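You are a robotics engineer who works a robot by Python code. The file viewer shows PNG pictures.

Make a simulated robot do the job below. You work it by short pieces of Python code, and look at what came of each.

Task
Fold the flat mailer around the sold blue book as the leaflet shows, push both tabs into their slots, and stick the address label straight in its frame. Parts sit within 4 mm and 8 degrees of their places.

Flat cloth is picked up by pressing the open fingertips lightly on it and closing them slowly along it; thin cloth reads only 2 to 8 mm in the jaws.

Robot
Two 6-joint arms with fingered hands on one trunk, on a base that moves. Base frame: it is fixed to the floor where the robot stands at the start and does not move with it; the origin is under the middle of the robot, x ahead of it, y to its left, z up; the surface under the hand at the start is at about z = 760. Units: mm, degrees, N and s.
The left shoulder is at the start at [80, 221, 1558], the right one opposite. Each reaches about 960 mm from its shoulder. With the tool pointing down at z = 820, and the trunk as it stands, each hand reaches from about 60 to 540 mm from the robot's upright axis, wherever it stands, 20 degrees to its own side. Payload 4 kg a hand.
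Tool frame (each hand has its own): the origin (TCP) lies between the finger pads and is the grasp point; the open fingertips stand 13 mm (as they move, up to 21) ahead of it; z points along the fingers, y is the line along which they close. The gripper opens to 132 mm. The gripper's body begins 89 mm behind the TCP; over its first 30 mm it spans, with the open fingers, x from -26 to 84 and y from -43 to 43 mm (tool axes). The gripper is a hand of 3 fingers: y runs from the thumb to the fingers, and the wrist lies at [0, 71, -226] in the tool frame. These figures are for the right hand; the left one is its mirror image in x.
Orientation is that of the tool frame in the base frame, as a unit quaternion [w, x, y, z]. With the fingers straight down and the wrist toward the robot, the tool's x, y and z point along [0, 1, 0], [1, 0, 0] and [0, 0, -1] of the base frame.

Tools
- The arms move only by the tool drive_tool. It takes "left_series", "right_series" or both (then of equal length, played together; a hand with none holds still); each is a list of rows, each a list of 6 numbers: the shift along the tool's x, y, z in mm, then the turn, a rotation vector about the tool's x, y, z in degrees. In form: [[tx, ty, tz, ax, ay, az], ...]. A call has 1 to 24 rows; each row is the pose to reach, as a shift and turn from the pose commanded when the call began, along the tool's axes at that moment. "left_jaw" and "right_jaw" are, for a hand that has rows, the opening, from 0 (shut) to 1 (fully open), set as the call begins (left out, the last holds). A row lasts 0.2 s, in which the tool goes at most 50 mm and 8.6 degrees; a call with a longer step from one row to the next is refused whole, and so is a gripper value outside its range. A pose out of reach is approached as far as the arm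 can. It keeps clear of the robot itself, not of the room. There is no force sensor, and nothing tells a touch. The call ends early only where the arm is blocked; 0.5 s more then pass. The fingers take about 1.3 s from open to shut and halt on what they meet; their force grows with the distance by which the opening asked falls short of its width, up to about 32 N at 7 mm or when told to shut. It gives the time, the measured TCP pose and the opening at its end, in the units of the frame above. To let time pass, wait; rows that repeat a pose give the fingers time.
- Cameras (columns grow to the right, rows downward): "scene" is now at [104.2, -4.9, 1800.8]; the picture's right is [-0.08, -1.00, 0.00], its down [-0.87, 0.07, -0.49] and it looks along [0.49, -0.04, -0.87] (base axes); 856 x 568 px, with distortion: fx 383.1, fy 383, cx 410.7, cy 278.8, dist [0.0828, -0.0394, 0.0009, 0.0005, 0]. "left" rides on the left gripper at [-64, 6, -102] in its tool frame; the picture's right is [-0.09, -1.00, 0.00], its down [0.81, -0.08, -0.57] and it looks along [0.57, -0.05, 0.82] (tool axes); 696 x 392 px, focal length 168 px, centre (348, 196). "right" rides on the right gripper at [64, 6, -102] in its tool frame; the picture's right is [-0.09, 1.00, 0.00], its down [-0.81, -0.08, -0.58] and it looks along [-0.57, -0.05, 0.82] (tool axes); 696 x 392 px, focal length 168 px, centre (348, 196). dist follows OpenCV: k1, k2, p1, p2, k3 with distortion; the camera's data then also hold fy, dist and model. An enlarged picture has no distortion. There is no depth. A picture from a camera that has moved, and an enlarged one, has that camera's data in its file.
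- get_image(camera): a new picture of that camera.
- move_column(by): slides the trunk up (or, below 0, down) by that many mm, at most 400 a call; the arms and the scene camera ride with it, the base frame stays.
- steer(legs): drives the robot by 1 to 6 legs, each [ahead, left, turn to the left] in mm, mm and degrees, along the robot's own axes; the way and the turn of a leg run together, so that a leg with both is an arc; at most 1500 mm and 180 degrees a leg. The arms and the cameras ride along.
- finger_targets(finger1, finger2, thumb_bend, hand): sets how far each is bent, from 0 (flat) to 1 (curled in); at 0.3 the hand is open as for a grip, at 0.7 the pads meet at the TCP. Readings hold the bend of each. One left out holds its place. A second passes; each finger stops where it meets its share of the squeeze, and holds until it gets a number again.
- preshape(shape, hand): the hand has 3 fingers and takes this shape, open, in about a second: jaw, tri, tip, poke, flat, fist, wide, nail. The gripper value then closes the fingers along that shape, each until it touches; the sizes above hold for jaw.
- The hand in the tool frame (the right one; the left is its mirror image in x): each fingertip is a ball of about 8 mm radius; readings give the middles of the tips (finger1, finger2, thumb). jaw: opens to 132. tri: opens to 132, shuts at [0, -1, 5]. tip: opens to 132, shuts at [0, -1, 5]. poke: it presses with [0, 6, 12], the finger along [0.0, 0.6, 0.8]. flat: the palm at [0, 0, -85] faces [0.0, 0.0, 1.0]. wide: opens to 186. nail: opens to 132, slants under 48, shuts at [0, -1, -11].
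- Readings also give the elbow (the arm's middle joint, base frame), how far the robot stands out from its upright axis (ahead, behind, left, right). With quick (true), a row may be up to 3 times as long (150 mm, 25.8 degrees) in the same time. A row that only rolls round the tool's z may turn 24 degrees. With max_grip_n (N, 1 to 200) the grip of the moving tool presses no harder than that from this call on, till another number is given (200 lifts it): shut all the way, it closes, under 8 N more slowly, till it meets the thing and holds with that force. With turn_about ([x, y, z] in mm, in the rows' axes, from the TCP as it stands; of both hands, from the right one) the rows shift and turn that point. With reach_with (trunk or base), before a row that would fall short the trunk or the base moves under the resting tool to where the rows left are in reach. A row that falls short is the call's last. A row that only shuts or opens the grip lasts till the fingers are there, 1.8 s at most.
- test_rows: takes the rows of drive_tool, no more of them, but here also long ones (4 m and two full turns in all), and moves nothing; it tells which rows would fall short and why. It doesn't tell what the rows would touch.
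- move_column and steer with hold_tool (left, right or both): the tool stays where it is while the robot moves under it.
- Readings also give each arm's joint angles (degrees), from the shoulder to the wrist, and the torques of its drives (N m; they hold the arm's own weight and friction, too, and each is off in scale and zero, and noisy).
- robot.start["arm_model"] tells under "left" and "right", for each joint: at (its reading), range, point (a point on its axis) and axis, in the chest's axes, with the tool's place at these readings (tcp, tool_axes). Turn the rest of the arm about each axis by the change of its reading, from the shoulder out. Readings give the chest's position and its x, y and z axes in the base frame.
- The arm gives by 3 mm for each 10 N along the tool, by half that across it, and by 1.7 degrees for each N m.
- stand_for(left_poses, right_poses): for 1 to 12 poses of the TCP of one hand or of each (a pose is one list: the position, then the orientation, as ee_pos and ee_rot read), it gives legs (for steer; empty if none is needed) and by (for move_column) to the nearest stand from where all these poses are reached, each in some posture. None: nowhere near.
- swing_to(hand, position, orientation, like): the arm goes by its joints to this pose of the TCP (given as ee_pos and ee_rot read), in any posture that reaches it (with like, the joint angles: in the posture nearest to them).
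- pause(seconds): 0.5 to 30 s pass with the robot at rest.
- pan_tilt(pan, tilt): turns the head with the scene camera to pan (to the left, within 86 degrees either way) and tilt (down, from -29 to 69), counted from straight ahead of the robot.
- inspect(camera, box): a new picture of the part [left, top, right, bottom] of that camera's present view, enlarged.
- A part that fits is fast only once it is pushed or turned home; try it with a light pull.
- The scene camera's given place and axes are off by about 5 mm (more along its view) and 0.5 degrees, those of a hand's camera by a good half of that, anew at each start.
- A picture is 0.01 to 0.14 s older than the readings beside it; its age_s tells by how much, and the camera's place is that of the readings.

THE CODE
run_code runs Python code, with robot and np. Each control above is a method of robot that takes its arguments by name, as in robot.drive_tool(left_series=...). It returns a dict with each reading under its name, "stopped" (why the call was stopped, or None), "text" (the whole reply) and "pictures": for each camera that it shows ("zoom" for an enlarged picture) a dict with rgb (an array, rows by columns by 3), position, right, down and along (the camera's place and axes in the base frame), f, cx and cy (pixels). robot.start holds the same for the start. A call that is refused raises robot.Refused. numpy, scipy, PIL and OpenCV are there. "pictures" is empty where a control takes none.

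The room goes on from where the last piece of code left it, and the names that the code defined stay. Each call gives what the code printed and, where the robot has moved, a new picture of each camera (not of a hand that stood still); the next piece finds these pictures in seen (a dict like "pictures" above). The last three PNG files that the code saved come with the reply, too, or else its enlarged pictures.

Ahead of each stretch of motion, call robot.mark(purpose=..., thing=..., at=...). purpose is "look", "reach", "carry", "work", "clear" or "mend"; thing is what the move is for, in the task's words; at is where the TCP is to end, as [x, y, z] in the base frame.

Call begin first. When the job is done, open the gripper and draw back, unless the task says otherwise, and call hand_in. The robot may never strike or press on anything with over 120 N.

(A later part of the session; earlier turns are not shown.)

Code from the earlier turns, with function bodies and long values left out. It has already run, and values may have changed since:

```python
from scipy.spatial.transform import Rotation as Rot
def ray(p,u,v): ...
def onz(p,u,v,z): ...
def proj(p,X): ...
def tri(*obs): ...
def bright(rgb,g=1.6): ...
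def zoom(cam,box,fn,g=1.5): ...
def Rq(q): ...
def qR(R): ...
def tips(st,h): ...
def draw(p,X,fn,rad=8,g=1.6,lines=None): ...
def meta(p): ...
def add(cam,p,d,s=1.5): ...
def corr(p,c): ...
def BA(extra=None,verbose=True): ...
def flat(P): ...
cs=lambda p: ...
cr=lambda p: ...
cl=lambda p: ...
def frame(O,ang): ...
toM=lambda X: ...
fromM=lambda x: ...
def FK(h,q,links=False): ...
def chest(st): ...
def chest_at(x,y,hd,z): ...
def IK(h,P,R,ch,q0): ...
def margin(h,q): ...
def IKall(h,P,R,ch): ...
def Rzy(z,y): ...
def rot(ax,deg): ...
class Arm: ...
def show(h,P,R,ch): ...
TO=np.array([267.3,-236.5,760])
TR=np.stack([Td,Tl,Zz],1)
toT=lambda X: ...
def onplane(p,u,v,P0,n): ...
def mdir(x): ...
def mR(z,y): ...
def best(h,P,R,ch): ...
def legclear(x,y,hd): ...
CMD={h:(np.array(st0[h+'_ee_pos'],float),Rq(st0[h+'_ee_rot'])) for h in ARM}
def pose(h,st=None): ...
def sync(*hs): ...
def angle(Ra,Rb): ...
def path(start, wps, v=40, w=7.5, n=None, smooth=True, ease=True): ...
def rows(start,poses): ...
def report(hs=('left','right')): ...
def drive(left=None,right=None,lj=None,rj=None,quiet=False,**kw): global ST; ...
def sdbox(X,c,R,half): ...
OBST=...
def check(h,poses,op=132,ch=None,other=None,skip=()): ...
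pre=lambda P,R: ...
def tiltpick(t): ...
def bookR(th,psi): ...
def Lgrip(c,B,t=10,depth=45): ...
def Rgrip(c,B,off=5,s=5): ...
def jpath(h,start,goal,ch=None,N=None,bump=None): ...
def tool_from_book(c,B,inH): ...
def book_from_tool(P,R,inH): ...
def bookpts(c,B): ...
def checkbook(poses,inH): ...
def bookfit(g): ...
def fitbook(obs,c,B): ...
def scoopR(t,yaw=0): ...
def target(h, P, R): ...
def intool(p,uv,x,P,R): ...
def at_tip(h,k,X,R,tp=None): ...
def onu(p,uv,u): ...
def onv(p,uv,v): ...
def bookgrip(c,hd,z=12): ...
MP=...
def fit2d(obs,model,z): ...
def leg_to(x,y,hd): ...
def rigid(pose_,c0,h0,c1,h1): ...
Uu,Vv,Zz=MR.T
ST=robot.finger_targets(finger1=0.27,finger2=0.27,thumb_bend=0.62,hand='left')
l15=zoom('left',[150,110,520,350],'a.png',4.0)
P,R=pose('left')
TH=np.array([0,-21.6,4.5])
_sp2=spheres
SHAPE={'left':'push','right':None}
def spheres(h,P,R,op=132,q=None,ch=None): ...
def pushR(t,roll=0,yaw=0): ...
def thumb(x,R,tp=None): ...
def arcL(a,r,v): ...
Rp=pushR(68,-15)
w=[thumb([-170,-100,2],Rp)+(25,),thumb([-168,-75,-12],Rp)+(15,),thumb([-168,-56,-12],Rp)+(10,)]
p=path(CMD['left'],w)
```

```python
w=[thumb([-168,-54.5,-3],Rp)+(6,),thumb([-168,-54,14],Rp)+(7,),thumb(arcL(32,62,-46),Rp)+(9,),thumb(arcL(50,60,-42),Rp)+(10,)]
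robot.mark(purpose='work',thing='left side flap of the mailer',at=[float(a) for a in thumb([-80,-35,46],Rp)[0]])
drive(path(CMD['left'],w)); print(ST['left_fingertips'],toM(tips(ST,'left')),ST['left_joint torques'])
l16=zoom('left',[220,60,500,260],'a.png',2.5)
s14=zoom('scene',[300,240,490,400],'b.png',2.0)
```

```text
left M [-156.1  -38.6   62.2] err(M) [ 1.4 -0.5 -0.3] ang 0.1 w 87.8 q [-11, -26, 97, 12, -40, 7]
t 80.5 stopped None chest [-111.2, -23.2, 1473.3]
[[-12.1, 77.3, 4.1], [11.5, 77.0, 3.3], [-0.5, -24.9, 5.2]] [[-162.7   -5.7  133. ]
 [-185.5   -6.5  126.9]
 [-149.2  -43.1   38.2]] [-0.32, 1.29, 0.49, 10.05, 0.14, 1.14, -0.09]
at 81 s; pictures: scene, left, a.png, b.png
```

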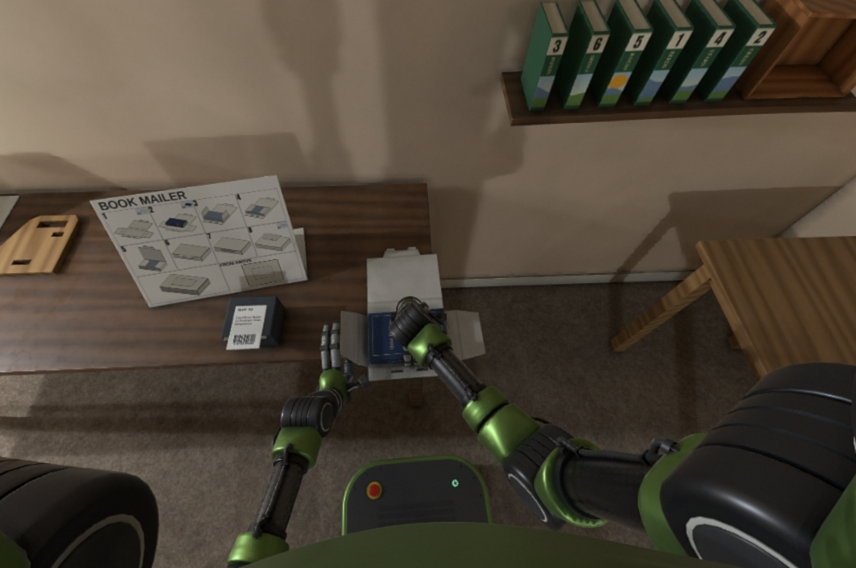

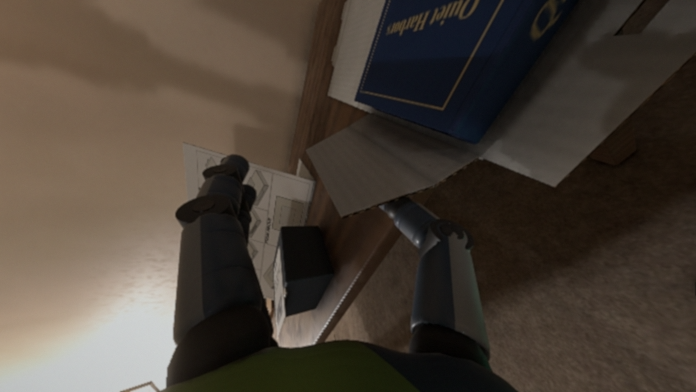

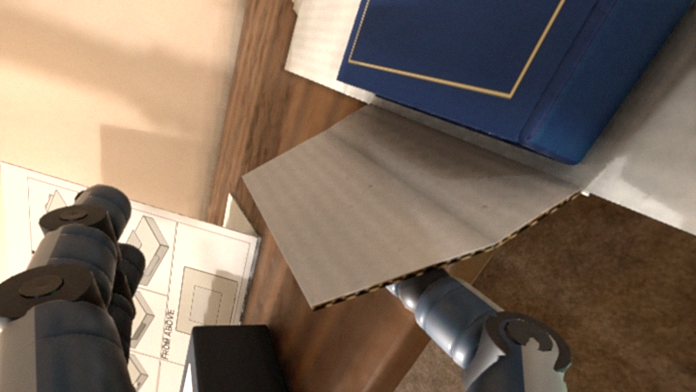

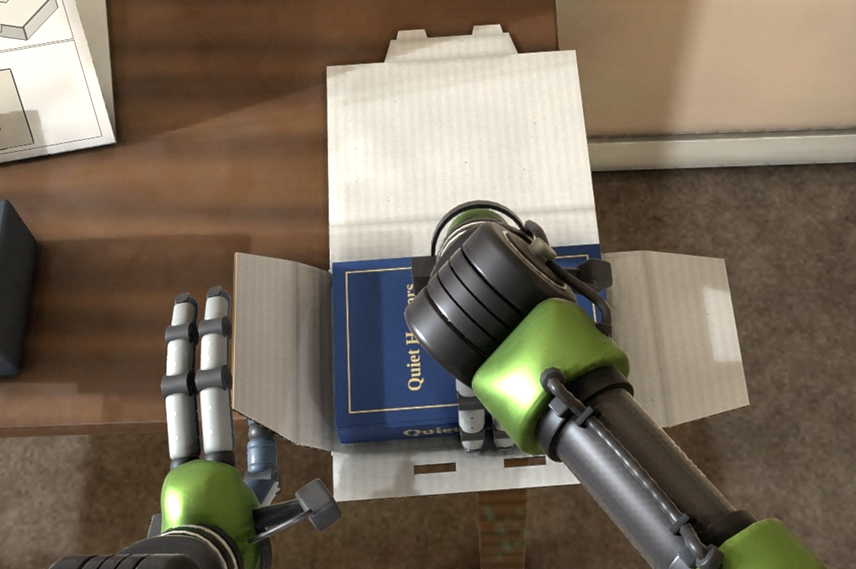

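```python
ql=cl(l16); print(onv(ql,(585,190),-70.8),onv(ql,(490,246),-70.5),onv(ql,(311,306),-58),onv(ql,(244,176),58))
w=[thumb(arcL(65,54,-42),Rp)+(10,),thumb(arcL(80,45,-42),Rp)+(10,),thumb(arcL(95,36,-42),Rp)+(8,)]
drive(path(CMD['left'],w)); print(ST['left_fingertips'],toM(tips(ST,'left')),ST['left_joint torques'])
l16=zoom('left',[220,60,500,260],'a.png',2.5)
s14=zoom('scene',[300,240,490,400],'b.png',2.0)
```

```text
[-104.   -70.8    3. ] [-127.8  -70.5   29.1] [-162.9  -58.    74.1] [-162.6   58.    73.2]
left M [-117.2  -38.4   61.7] err(M) [ 1.2 -0.3  0.9] ang 0.1 w 82.9 q [-23, -25, 95, 3, -39, 25]
t 82.4 stopped None chest [-111.3, -23.1, 1473.3]
[[-12.1, 77.3, 4.1], [11.5, 77.0, 3.3], [-1.0, -19.8, -0.3]] [[-123.7   -5.6  132.5]
 [-146.5   -6.4  126.5]
 [-111.6  -46.1   44.3]] [-0.22, 0.19, 0.2, 8.44, 0.27, 0.27, -0.2]
at 83 s; pictures: scene, left, a.png, b.png
```

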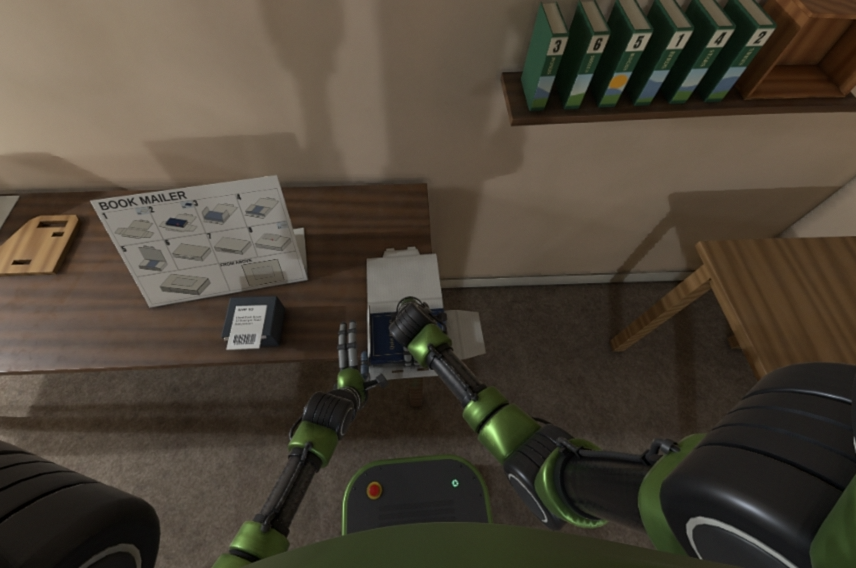

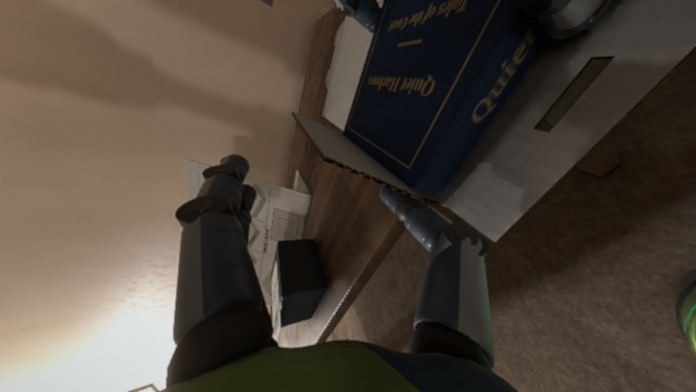

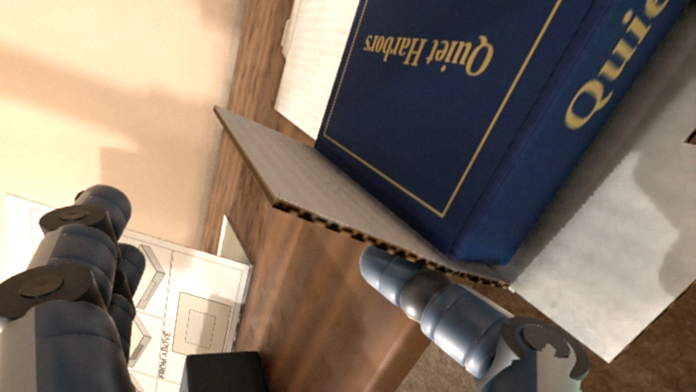

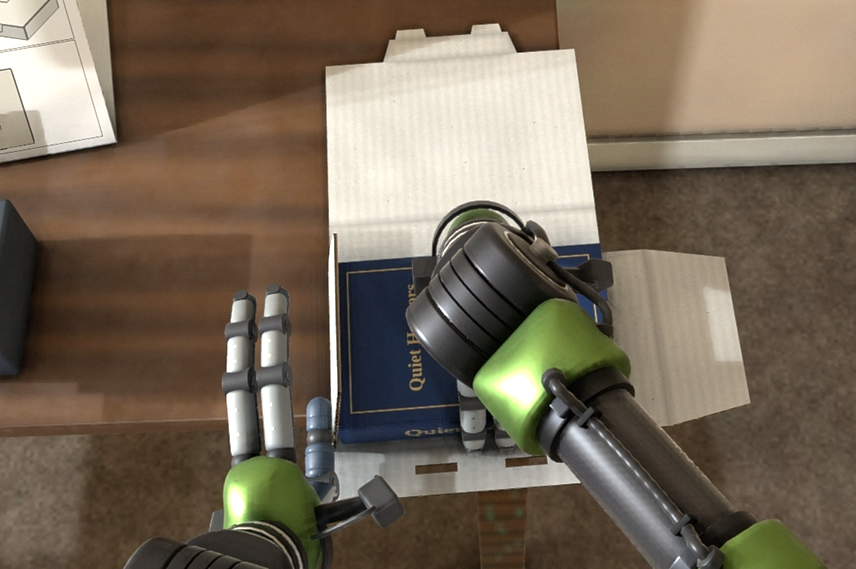

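```python
ql=cl(l16); print('before',onv(ql,(510,284),-70.8),onv(ql,(440,265),-70.5),onv(ql,(273,206),-58),onv(ql,(214,107),58))
P,R=CMD['left']
drive([(P+Uu*a+Zz*b,R) for a,b in((2.5,-1),(5,-2),(5,-2))]); print(ST['left_fingertips'],toM(tips(ST,'left')),ST['left_joint torques'])
l16=zoom('left',[220,60,500,260],'a.png',2.5)
robot.mark(purpose='reach',thing='blue book: hold it down with the left hand',at=[float(a) for a in fromM([-10,-5,44])])
P,R=CMD['left']
drive(path(CMD['left'],[(P+mdir([-22,-3,0]),R),(P+mdir([-38,-25,8]),R),(P+mdir([-30,-62,25]),R)],v=14))
l17=zoom('left',[220,40,500,240],'b.png',2.5)
s14=zoom('scene',[300,240,490,400],'c.png',2.0)
```

```text
before [-101.4  -70.8    5.4] [-96.8 -70.5  44.7] [-92.4 -58.   94.9] [-91.4  58.   95.1]
left M [-114.4  -40.    57.3] err(M) [-1.  -1.9 -1.5] ang 0.8 w 81.9 q [-24, -25, 95, 2, -39, 26]
t 83.5 stopped None chest [-111.0, -21.6, 1472.0]
[[-12.1, 77.3, 4.1], [11.5, 77.0, 3.3], [-0.2, -18.7, 8.4]] [[-120.1   -6.8  128. ]
 [-142.9   -7.4  122.1]
 [-109.   -39.4   37.5]] [-2.38, 4.06, 0.12, 11.41, 0.49, 1.74, -0.44]
left M [-142.7  -98.4   84.8] err(M) [0.7 1.7 1. ] ang 0.3 w 82.0 q [-23, -35, 105, 3, -38, 25]
t 85.6 stopped None chest [-111.3, -23.1, 1472.6]
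at 86 s; pictures: scene, left, a.png, b.png, c.png
```

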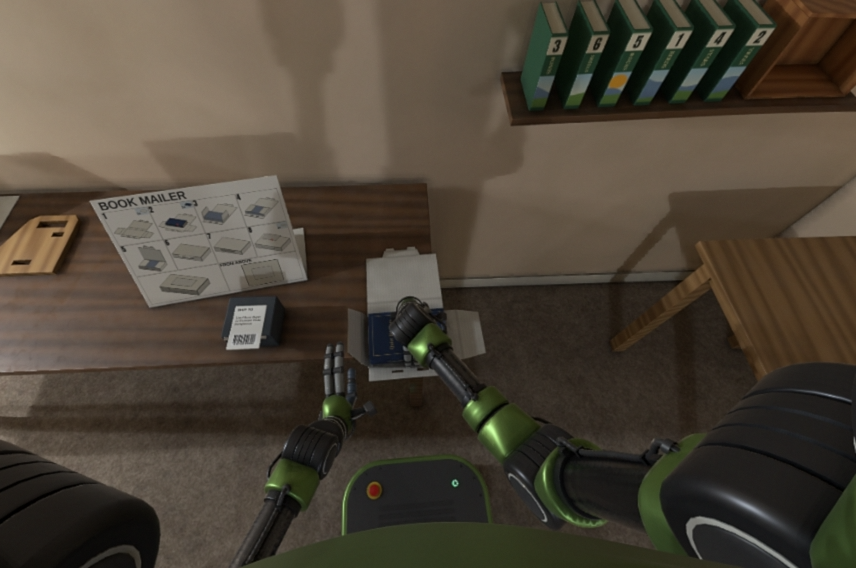

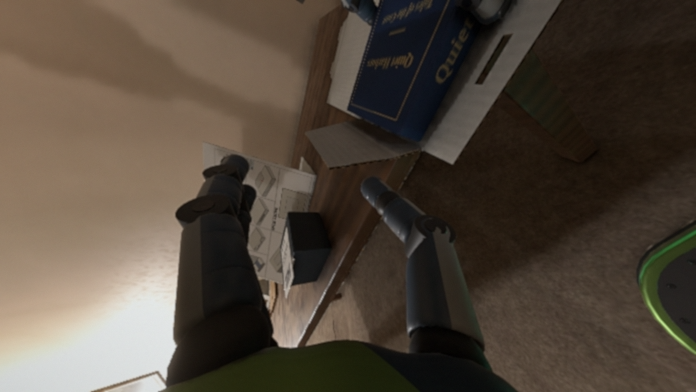

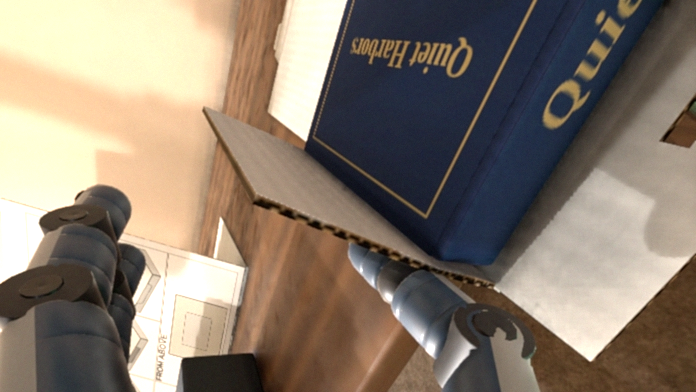

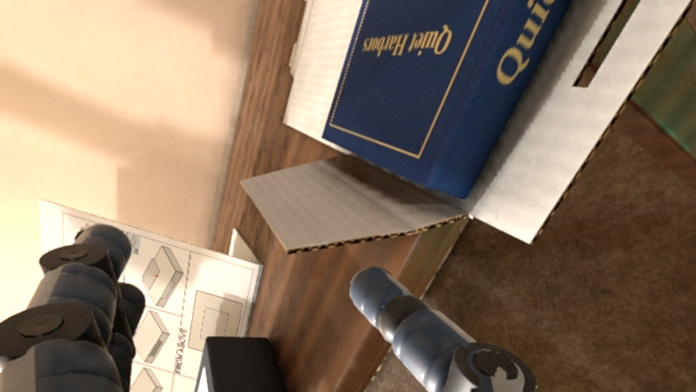

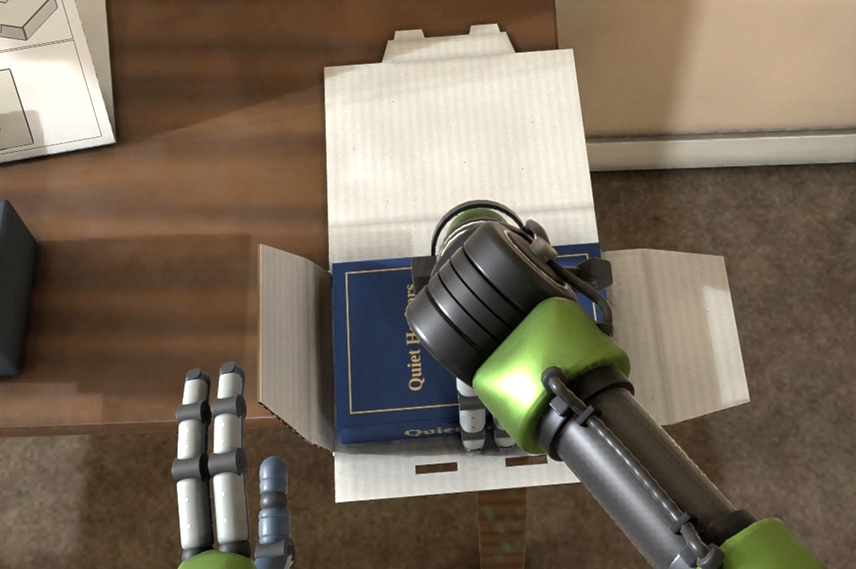

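```python
ql=cl(l17); a,b,c=onv(ql,(468,213),-70.8),onv(ql,(411,231),-70.5),onv(ql,(287,250),-58); print(a,b,c,np.degrees(np.arctan2((b-a)[2],-(b-a)[0])),np.degrees(np.arctan2((c-b)[2],-(c-b)[0])))
q=cs(s14); mc,mh=fit2d([(q,'lidL',(324,67)),(q,'lidR',(573,49)),(q,'Rf_b',(723,256)),(q,'Rf_f',(749,402)),(q,'FwL',(336,502))],MP,764.7); print(toM(mc),mh)
MO,MR=frame(mc,np.radians(mh)); Uu,Vv,Zz=MR.T
print([toM(onz(q,*uv,793.5)) for uv in[(346,272),(350,412),(599,243)]])
Rh=pushR(32,-12,0); THs=np.array([0,-9,4.])
Lhold=thumb([-28,0,43],Rh,THs)
def arcR(a,r,v):
    x=arcL(a,r,v); return [-x[0],x[1],x[2]]
SHAPE={'left':None,'right':'push'}
RpR=pushR(68,15)
check('right',[thumb(x,RpR) for x in[[168,-110,0],[168,-45,-12]]+[arcR(a,r,-40) for a,r in((30,62),(60,58),(95,45))]]+[thumb([95,-38,50],pushR(62,25)),thumb([75,-35,44],pushR(58,32))],other=([Lhold],0))
check('left',[Lhold],0)
```

```text
[-102.9  -70.8    5.4] [-118.3  -70.5   34.1] [-143.5  -58.    86.3] 61.63785850388539 64.31148082248487
res [-0.1 -0.2  0.2 -0.6  0.1  0.4 -0.6  0.   0.4  0.3]
[0.8 0.6 0. ] -17.633700958166926
[array([-88.7,  56.3,  33.5]), array([-89. , -51.3,  33.5]), array([100.4,  63.9,  33.5])]
right 7 rows; margin (34, 0, [2, -32, 91, 26, -33, -17]) jump 18 end [-8, -21, 94, 35, -54, -4] {'hand': (39, 6, (19, 19)), 'table': (35, 6, 10)}
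left 1 rows; margin (27, 0, [-24, 0, 86, 14, -88, 23]) jump 0 end [-24, 0, 86, 14, -88, 23] {'table': (34, 0, 10)}
at 86 s; pictures: none, as the robot has not moved
```

```python
P,R=CMD['right']; up=(P+[0,0,75],R)
Rpre=thumb([165,-105,10],RpR)
SHAPE={'left':None,'right':None}
pr=[(P+[0,0,3],R)]*2+path((P+[0,0,3],R),[up],v=30,ease=False)
mid=(fromM([95,-60,105]),rot(Zz,75)@pushR(42,0))
seg=jpath('right',up,Rpre); print(np.array([toM(x[0]) for x in seg])[::2])
n=len(seg); seg=[(X+Zz*45*np.sin(np.pi*(i+1)/n),R_) for i,(X,R_) in enumerate(seg)]
pr=pr+seg
Lab=thumb([-28,0,52],Rh,THs)
k=len(pr)-12
pl=[CMD['left']]*k+path(CMD['left'],[thumb([-80,-100,75],pushR(55,-14),THs),thumb([-38,-45,68],pushR(40,-12),THs),Lab],n=12)
check('right',pr,160,other=(pl,0)); check('left',pl,0)
OBST['book']=(fromM([0,0,19]),MR,np.array([100,64,14.5]))
check('right',pr[5:],160)
print(len(pr))
```

```text
[[   8.    -5.2   75.6]
 [   6.   -21.7   59. ]
 [   3.9  -34.6   48.8]
 [   5.3  -43.2   44.1]
 [   7.9  -49.    42.4]
 [  15.6  -51.9   43.4]
 [  28.   -53.5   45.1]
 [  45.4  -54.8   46.7]
 [  67.3  -57.6   46.8]
 [  92.6  -63.1   46.2]
 [ 120.8  -72.7   42.4]
 [ 149.4  -87.2   36.8]
 [ 170.6 -101.1   31. ]]
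right 30 rows; margin (32, 4, [-32, 0, 91, -24, -57, -140]) jump 6 end [0, -32, 93, 24, -35, -13] {'table': (-3, 1, 10), 'hand': (65, 11, (5, 5))}
left 30 rows; margin (25, 29, [-24, 0, 88, 14, -90, 23]) jump 6 end [-24, 0, 88, 14, -90, 23] {'table': (43, 29, 10)}
right 25 rows; margin (34, 24, [0, -32, 93, 24, -35, -13]) jump 6 end [0, -32, 93, 24, -35, -13] {'table': (16, 13, 10), 'book': (-21, 13, 10)}
30
at 86 s; pictures: none, as the robot has not moved
```

```python
def yR(t,yaw,lean=0): return rot(Vv,lean)@rot(Zz,yaw)@scoopR(t)
P,R=CMD['right']
Rpre=thumb([168,-110,30],RpR)
pr=[(P+[0,0,3],R)]*2+path((P+[0,0,3],R),[(P+[0,0,62],R),(fromM([55,-15,115]),yR(5,130,5)),(fromM([120,-50,130]),yR(30,65,10)),Rpre],v=32,w=8.2)
k=len(pr)-12
pl=[CMD['left']]*k+path(CMD['left'],[thumb([-80,-100,75],pushR(55,-14),THs),thumb([-38,-45,68],pushR(40,-12),THs),Lab],n=12)
check('right',pr[5:],160,other=(pl[5:],0)); check('left',pl,0); print(len(pr))
t=robot.test_rows(right_series=rows(CMD['right'],pr[::2]))['text']; print(t[:150])
if t.startswith('every'):
    robot.mark(purpose='reach',thing='right side flap of the mailer',at=[float(a) for a in thumb([168,-45,-12],RpR)[0]])
    cut=k
    drive(right=pr[:cut],rj=160/186)
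    drive(pl[cut:],pr[cut:],lj=0.0)
    ST=robot.finger_targets(finger1=0.27,finger2=0.27,thumb_bend=0.62,hand='right'); print(ST['right_fingertips'],ST['right_bend'],ST['left_fingertips'],toM(tips(ST,'left')))
```

```text
right 24 rows; margin (12, 13, [-1, -8, 107, 0, -103, -65]) jump 10 end [2, -35, 98, 24, -38, -13] {'table': (72, 0, 10), 'book': (42, 0, 10), 'hand': (95, 1, (5, 5))}
left 29 rows; margin (25, 28, [-24, 0, 88, 14, -90, 23]) jump 6 end [-24, 0, 88, 14, -90, 23] {'book': (9, 28, 10), 'table': (43, 28, 10)}
29
right hand would fall short: row 15 (row 15: the arm would meet the robot's body; short by 22.0 mm and 335.0 degrees; another posture of the arm reach
at 86 s; pictures: scene
```

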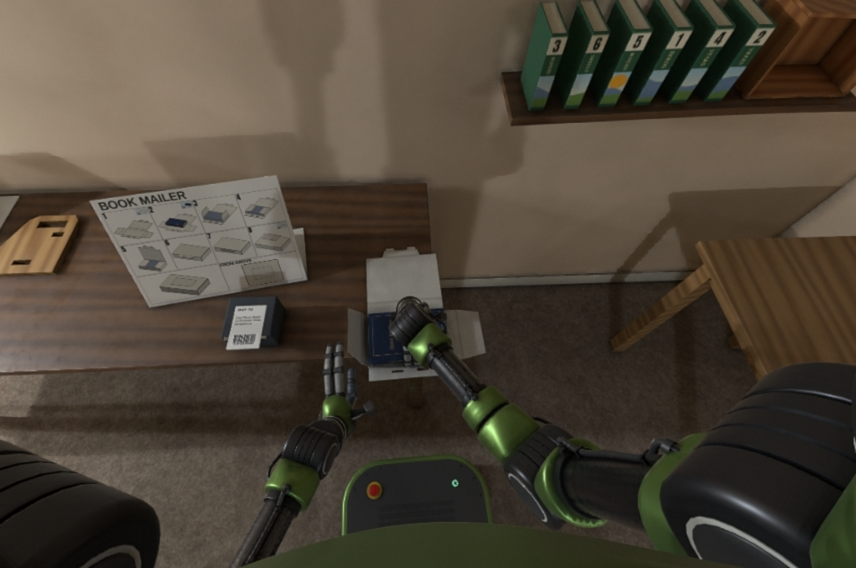

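```python
def rows(start,poses):
    P0,R0=start; out=[]; prev=np.zeros(3)
    for P,R in poses:
        rv=np.degrees(Rot.from_matrix(R0.T@R).as_rotvec()); n=np.linalg.norm(rv)
        if n>90:
            alt=rv/n*(n-360)
            if np.linalg.norm(alt-prev)<np.linalg.norm(rv-prev): rv=alt
        prev=rv; out.append(np.round(np.concatenate([R0.T@(P-P0),rv]),3).tolist())
    return out
t=robot.test_rows(right_series=rows(CMD['right'],pr[::2]))['text']; print(t[:250])
if t.startswith('every'):
    robot.mark(purpose='reach',thing='right side flap of the mailer',at=[float(a) for a in thumb([168,-45,-12],RpR)[0]])
    cut=k
    drive(right=pr[:cut],rj=160/186)
    drive(pl[cut:],pr[cut:],lj=0.0)
    ST=robot.finger_targets(finger1=0.27,finger2=0.27,thumb_bend=0.62,hand='right'); print(ST['right_fingertips'],ST['right_bend'],ST['left_fingertips'],toM(tips(ST,'left')))
```

```text
every row is in reach
right fingertips at the last pose, as now bent (base frame): [[210.0, -326.0, 883.0], [204.0, -348.0, 876.0], [163.0, -286.0, 748.0]]
right M [107.9 -37.7 135.6] err(M) [2.5 2.1 6.7] ang 0.5 w 163.8 q [-7, -5, 106, -7, -102, -76]
t 89.5 stopped None chest [-111.5, -23.1, 1472.6]
left M [-28.5   6.2  60.2] err(M) [1.2 0.7 0.2] ang 0.2 w 19.2 q [-25, -1, 88, 14, -90, 24]
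right M [ 174.3 -105.9   54.9] err(M) [0.7 0.1 3.9] ang 0.6 w 163.8 q [2, -35, 100, 24, -39, -14]
t 92.4 stopped None chest [-111.5, -23.4, 1472.6]
[[11.4, 77.2, 4.2], [-12.6, 77.4, 3.7], [0.3, -23.1, 4.2]] [0.27, 0.27, 0.61] [[-12.2, 10.8, 5.2], [11.7, 7.5, 6.0], [-0.4, -5.4, 4.4]] [[-16.6  18.3  64.1]
 [-39.5  15.9  56.8]
 [-26.5   4.1  53.9]]
at 94 s; pictures: scene, right, left
```

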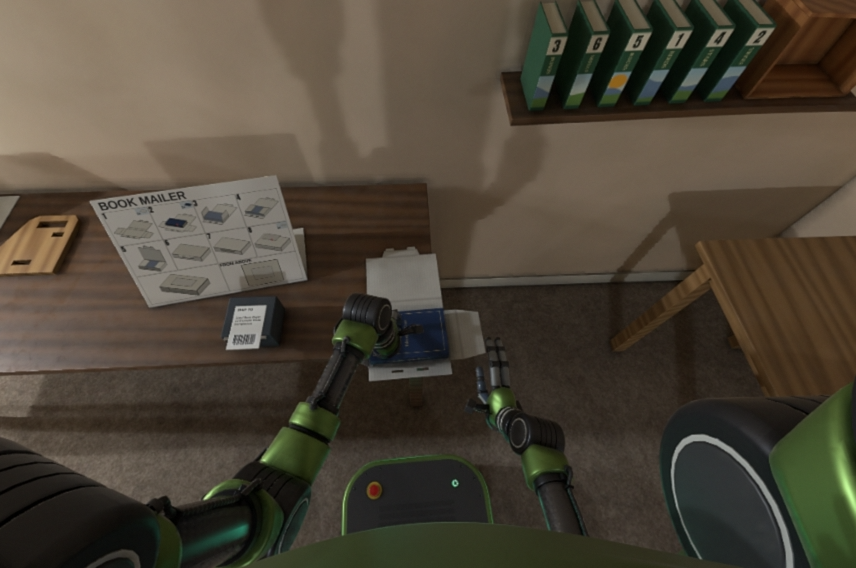

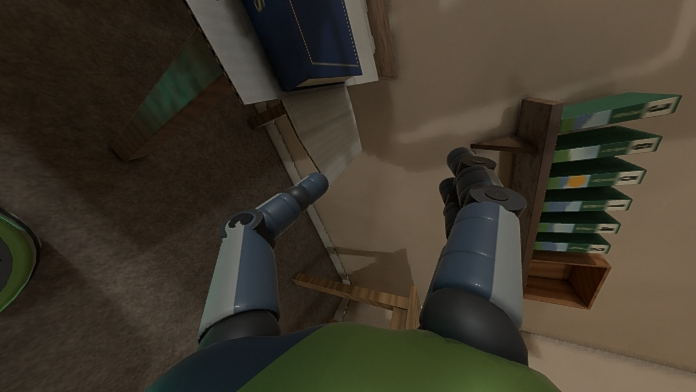

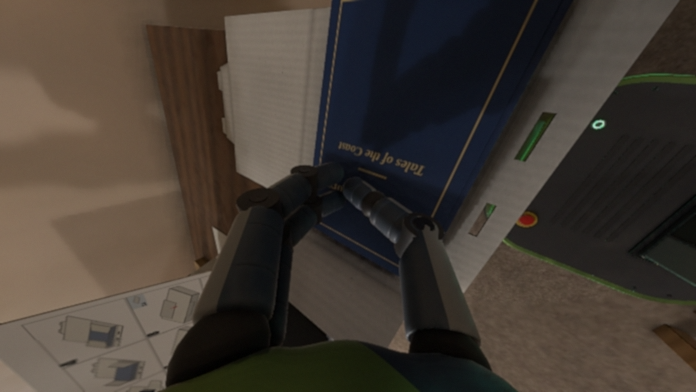

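```python
sync(); SHAPE={'left':None,'right':'push'}
THR=np.array([0,-23,4.2])
P,R=CMD['left']
pl=path(CMD['left'],[(P-[0,0,9],R,5),(P-[0,0,17],R,3)],ease=False)
pr=path(CMD['right'],[thumb([170,-85,-8],RpR,THR),thumb([168,-42,-13],RpR,THR)],v=16)
check('right',pr,other=(pl,0))
drive(pl,pr); print(toM(tips(ST,'left')),ST['left_fingertips'],ST['left_joint torques'],toM(tips(ST,'right')))
```

```text
right 7 rows; margin (32, 0, [3, -34, 97, 25, -38, -15]) jump 4 end [1, -22, 83, 24, -35, -14] {'book': (56, 6, 19), 'hand': (114, 6, (19, 19))}
left M [-27.1   4.8  46.1] err(M) [ 1.1 -1.5  2.8] ang 0.3 w 0.0 q [-25, -1, 86, 14, -87, 24]
right M [174.4 -35.9  10.8] err(M) [0.5 1.4 1.7] ang 0.4 w 85.1 q [1, -22, 84, 24, -35, -14]
t 96.0 stopped None chest [-111.6, -23.7, 1472.5]
[[-15.   11.1  48.2]
 [-37.8   9.3  41.7]
 [-27.    7.5  45.3]] [[-12.3, 5.1, 3.7], [11.3, 2.6, 4.2], [0.0, 1.8, 2.1]] [0.65, 5.26, 0.34, 5.76, -0.08, 0.33, 0.02] [[181.2  -3.   81.4]
 [204.5  -3.3  75.5]
 [168.2 -40.7 -11.3]]
at 96 s; pictures: scene, right, left
```

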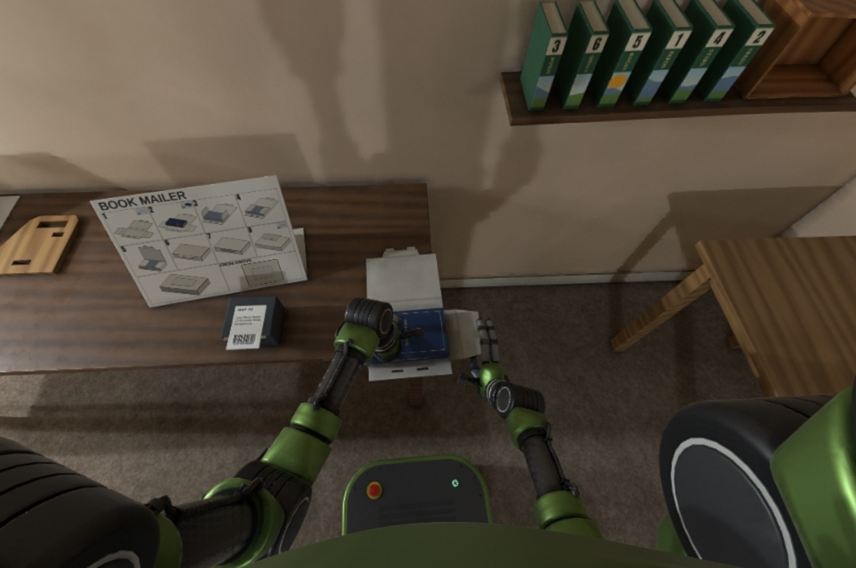

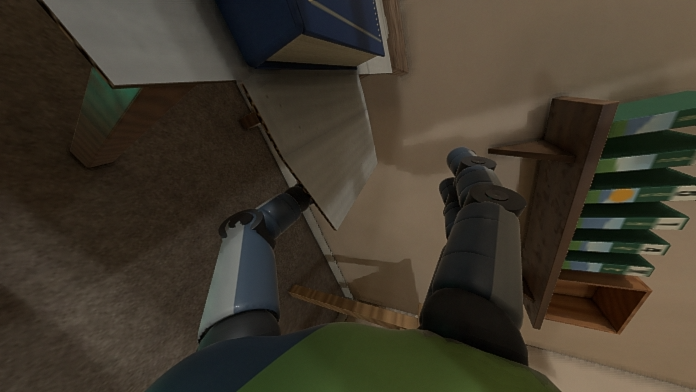

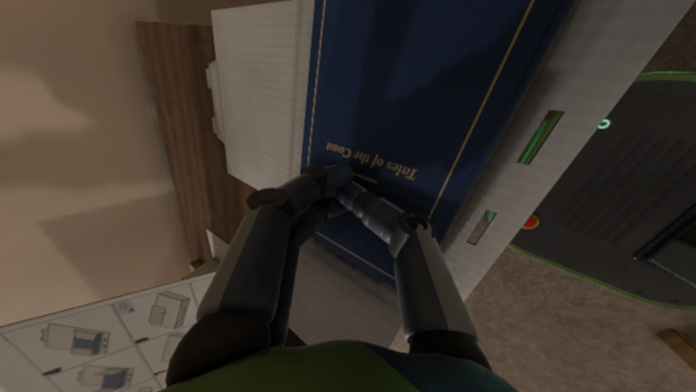

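```python
P,R=CMD['left']
w=[thumb(arcR(a,r,-40),RpR,THR) for a,r in((0,72),(20,74),(40,74),(60,73),(80,71),(98,69))]
pr=path(CMD['right'],w,v=12)
pl=[(P-[0,0,2],R)]*len(pr)
check('right',pr,other=(pl,0))
robot.mark(purpose='work',thing='right side flap of the mailer',at=[float(a) for a in thumb([70,-35,46],RpR)[0]])
drive(pl,pr); print(ST['right_fingertips'],toM(tips(ST,'right')),ST['right_joint torques'])
r17=zoom('right',[180,30,480,260],'a.png',2.5)
s14=zoom('scene',[300,240,490,400],'b.png',2.0)
```

```text
right 13 rows; margin (39, 10, [-13, -27, 102, 9, -45, 12]) jump 5 end [-18, -27, 102, 6, -45, 19] {'book': (30, 12, 11), 'hand': (53, 12, (19, 19)), 'table': (71, 12, 11)}
left M [-26.8   3.5  44.7] err(M) [ 1.4 -2.9  3.4] ang 0.5 w 0.0 q [-25, -1, 86, 14, -87, 24]
right M [112.3 -36.4  97.4] err(M) [ 0.1 -1.2  2.4] ang 0.7 w 95.9 q [-19, -27, 103, 6, -45, 19]
t 99.4 stopped None chest [-113.2, -23.7, 1472.7]
[[11.4, 77.2, 4.2], [-12.6, 77.4, 3.7], [0.6, -32.7, 1.7]] [[118.8  -3.7 168.1]
 [142.1  -3.8 162.3]
 [104.  -47.2  67.6]] [-1.05, 1.62, 0.82, 7.65, 0.33, 0.5, -0.19]
at 100 s; pictures: scene, right, a.png, b.png
```

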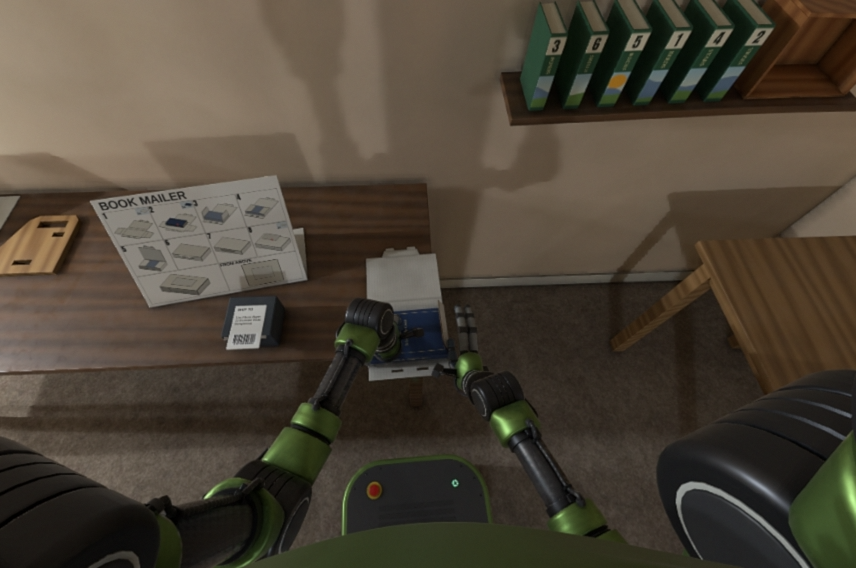

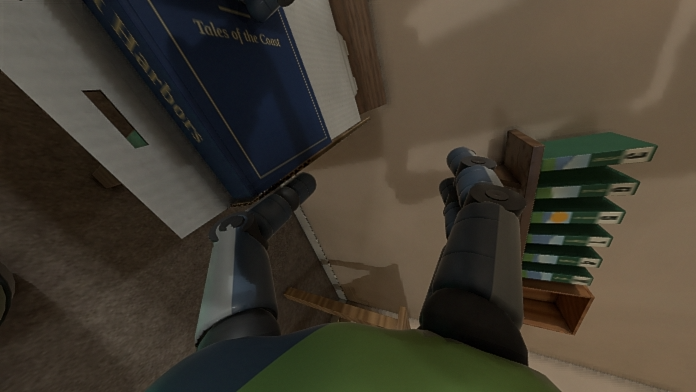

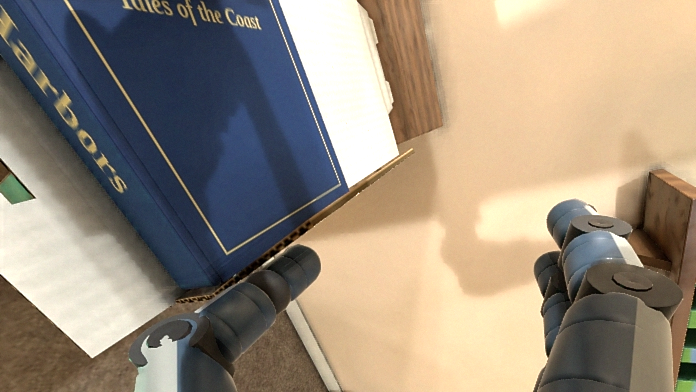

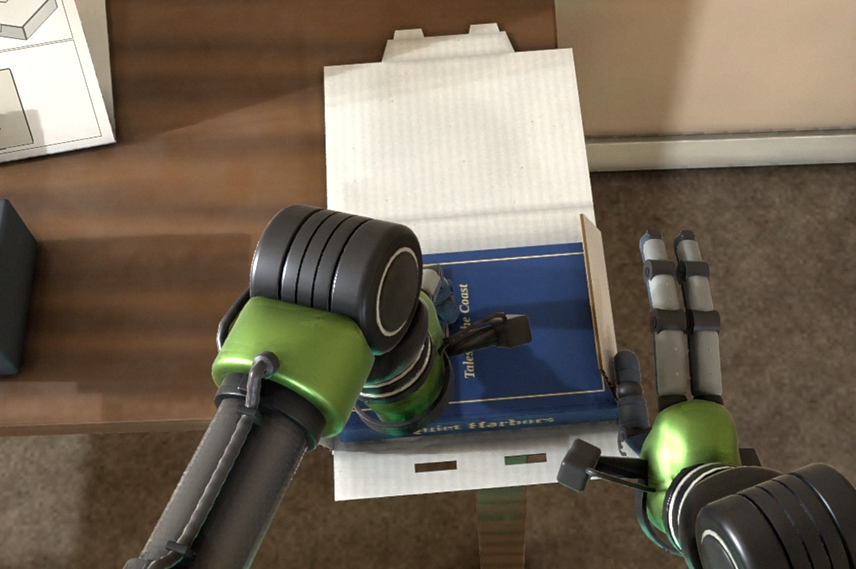

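```python
THR=np.array([0,-27,3.5])
def flapR(b,r,v,Oc=(101,37)):
    b=np.radians(b); return [Oc[0]+r*np.cos(b)+11.5*np.sin(b),v,Oc[1]+r*np.sin(b)-11.5*np.cos(b)]
w=[thumb(flapR(b,r,v),pushR(t,l),THR) for b,r,v,t,l in((125,37,-38,66,19),(145,36,-34,62,23),(165,35,-30,58,26),(183,34,-28,55,28))]
pr=path(CMD['right'],w,v=9)
check('right',pr,other=([pose('left')],0))
drive(right=pr); print(ST['right_fingertips'],toM(tips(ST,'right')),ST['right_joint torques'])
r17=zoom('right',[180,30,480,260],'a.png',2.5)
l17=zoom('left',[280,0,696,200],'b.png',2.5)
s14=zoom('scene',[300,240,490,400],'c.png',2.0)
```

```text
right 8 rows; margin (40, 0, [-18, -26, 103, 7, -46, 18]) jump 4 end [-11, -18, 96, 28, -59, 4] {'table': (41, 7, 10), 'book': (8, 7, 10), 'hand': (16, 7, (19, 19))}
right M [ 77.  -14.6  70.4] err(M) [-0.8  0.7  2.4] ang 0.4 w 92.9 q [-11, -19, 97, 28, -59, 3]
t 103.9 stopped None chest [-112.8, -23.6, 1472.6]
[[11.4, 77.2, 4.2], [-12.6, 77.4, 3.7], [0.0, -29.9, 4.9]] [[ 95.2  33.2 129.4]
 [116.6  33.  118.5]
 [ 64.2 -27.9  46.3]] [-0.1, 3.18, 0.53, 7.05, 0.4, -0.01, -0.1]
at 105 s; pictures: scene, right, a.png, b.png, c.png
```

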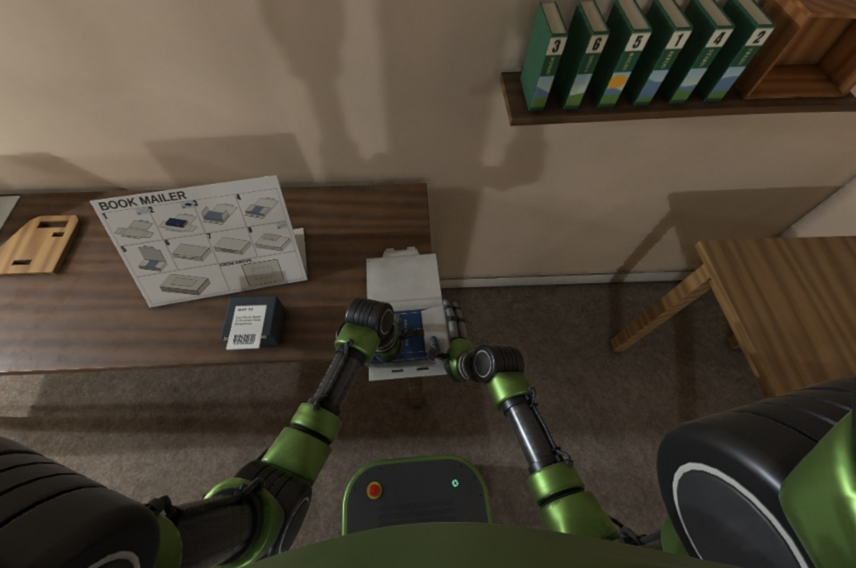

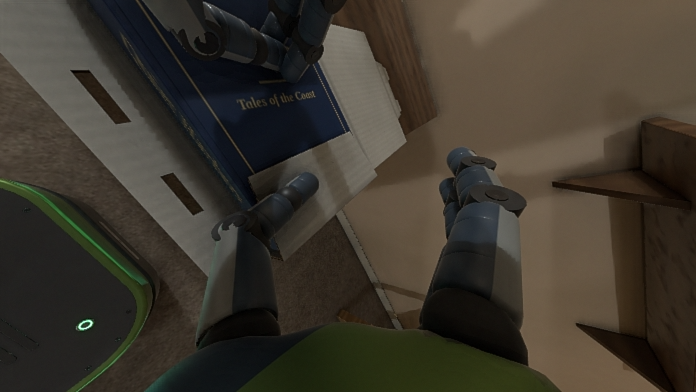

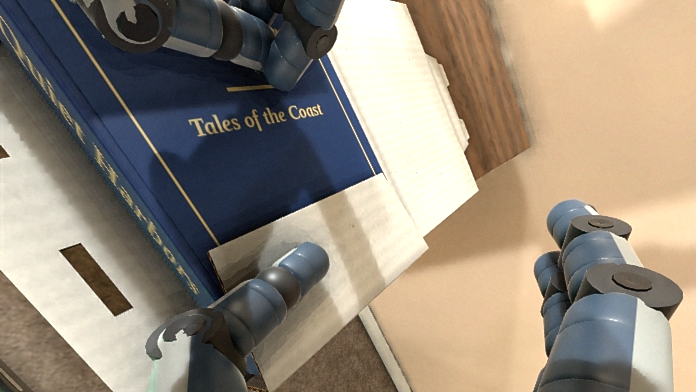

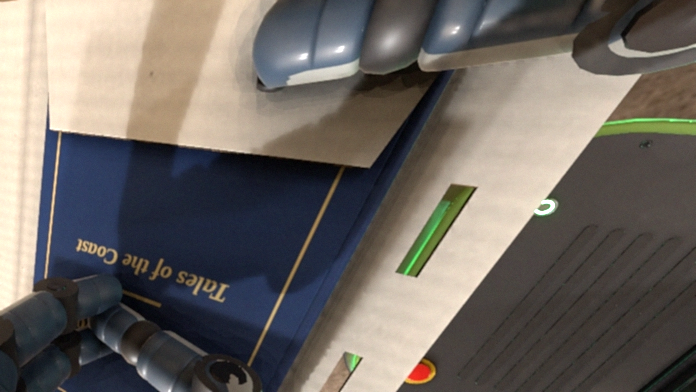

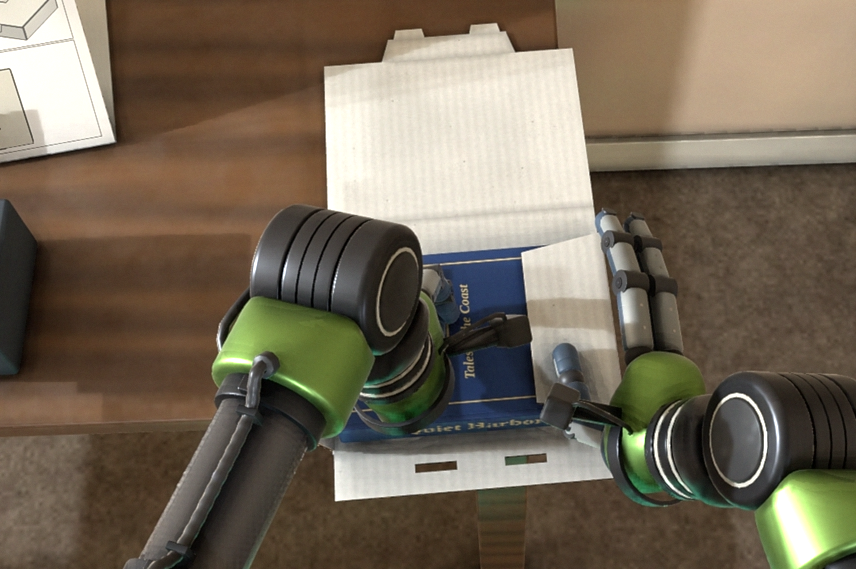

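```python
SHAPE={'left':None,'right':'push'}
THL=np.array([0,-49,4.1]); RpL=pushR(74,-15)
P,R=CMD['left']
w=[(P+mdir([-3,-8,22]),R,12),thumb([-75,-100,62],pushR(55,-14),THL),thumb([-150,-105,50],RpL,THL),thumb([-166,-80,44],RpL,THL),thumb(arcL(45,72,-42),RpL,THL)+(15,)]
pl=path(CMD['left'],w,v=28)
Pr,Rr=CMD['right']; pr=[(Pr-[0,0,2],Rr),(Pr-[0,0,4],Rr)]
OBST['lflap']=(fromM([-124,0,45]),MR@rot([0,1,0],62),np.array([47,66,2]))
check('left',pl,80,other=(pr,0))
robot.mark(purpose='reach',thing='left side flap of the mailer',at=[float(a) for a in pl[-1][0]])
drive(pl[:2],pr)
drive(pl[2:],lj=0.6); print(ST['left_fingertips'],toM(tips(ST,'left')),ST['right_fingertips'],ST['right_joint torques'])
```

```text
left 14 rows; margin (26, 1, [-24, -1, 88, 14, -89, 23]) jump 11 end [-7, -28, 99, 14, -36, 4] {'table': (9, 0, 10), 'book': (-22, 0, 10), 'lflap': (21, 13, 11), 'hand': (11, 3, (19, 19))}
left M [-28.7   0.5  57.6] err(M) [ 1.3 -1.2  0.3] ang 0.2 w 0.0 q [-25, -2, 89, 14, -89, 24]
right M [ 78.1 -15.4  68.3] err(M) [ 0.4 -0.   4.3] ang 0.4 w 90.5 q [-11, -19, 96, 28, -59, 3]
t 105.8 stopped None chest [-112.8, -24.1, 1473.2]
left M [-176.4  -33.8   92.2] err(M) [-0.3 -1.3 -0.2] ang 0.3 w 78.1 q [-8, -29, 100, 14, -36, 4]
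t 109.2 stopped None chest [-114.0, -24.1, 1472.2]
[[-12.0, 47.1, 6.0], [11.3, 47.2, 5.4], [-0.5, -49.9, 3.2]] [[-176.   -15.2  137.5]
 [-198.6  -15.6  131.7]
 [-163.3  -44.3   45.1]] [[11.4, 77.2, 4.2], [-12.6, 77.4, 3.7], [-0.7, -27.4, 3.4]] [0.08, 1.84, 0.47, 4.78, -0.46, -0.04, 0.29]
at 109 s; pictures: scene, left
```

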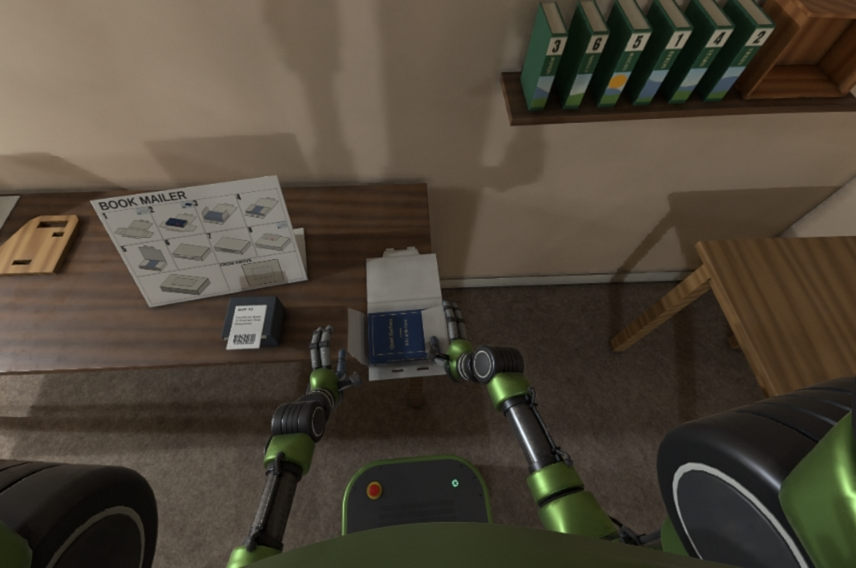

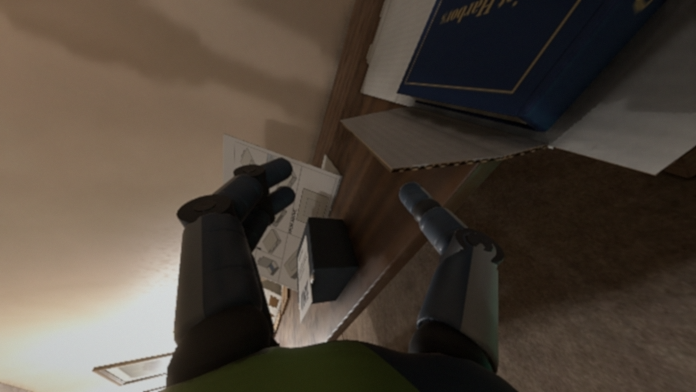

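```python
def flapL(b,r,v):
    x=flapR(b,r,v); return [-x[0],x[1],x[2]]
w=[thumb(arcL(a,r,-40),RpL,THL) for a,r in((62,73),(80,72),(98,70))]+[thumb(flapL(b,r,v),pushR(t,-l),THL) for b,r,v,t,l in((125,37,-38,72,19),(145,36,-34,68,23),(165,35,-30,65,26),(186,34,-28,62,28))]
pl=path(CMD['left'],w,v=11)
del OBST['lflap']
check('left',pl,80,other=([pose('right')],0))
robot.mark(purpose='work',thing='left side flap of the mailer',at=[float(a) for a in pl[-1][0]])
drive(pl); print(ST['left_fingertips'],toM(tips(ST,'left')),ST['left_joint torques'])
r17=zoom('right',[100,0,480,260],'a.png',2.5)
l17=zoom('left',[200,0,620,260],'b.png',2.5)
s14=zoom('scene',[300,240,490,400],'c.png',2.0)
```

```text
left 13 rows; margin (38, 4, [-19, -28, 104, 2, -39, 23]) jump 7 end [-16, -20, 97, 25, -49, 10] {'table': (36, 12, 10), 'book': (3, 12, 10), 'hand': (63, 10, (19, 19))}
left M [-86.4  -9.9  85.7] err(M) [ 0.8 -1.3  0.9] ang 0.4 w 78.1 q [-17, -21, 98, 24, -48, 11]
t 112.3 stopped None chest [-113.9, -24.2, 1472.2]
[[-12.0, 47.1, 6.0], [11.3, 47.2, 5.4], [-0.7, -48.2, 4.0]] [[ -94.3   17.3  125.6]
 [-114.9   16.9  114.9]
 [ -64.6  -28.8   46.8]] [-0.44, 1.61, 0.11, 6.81, 0.2, 0.07, -0.09]
at 112 s; pictures: scene, left, a.png, b.png, c.png
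```

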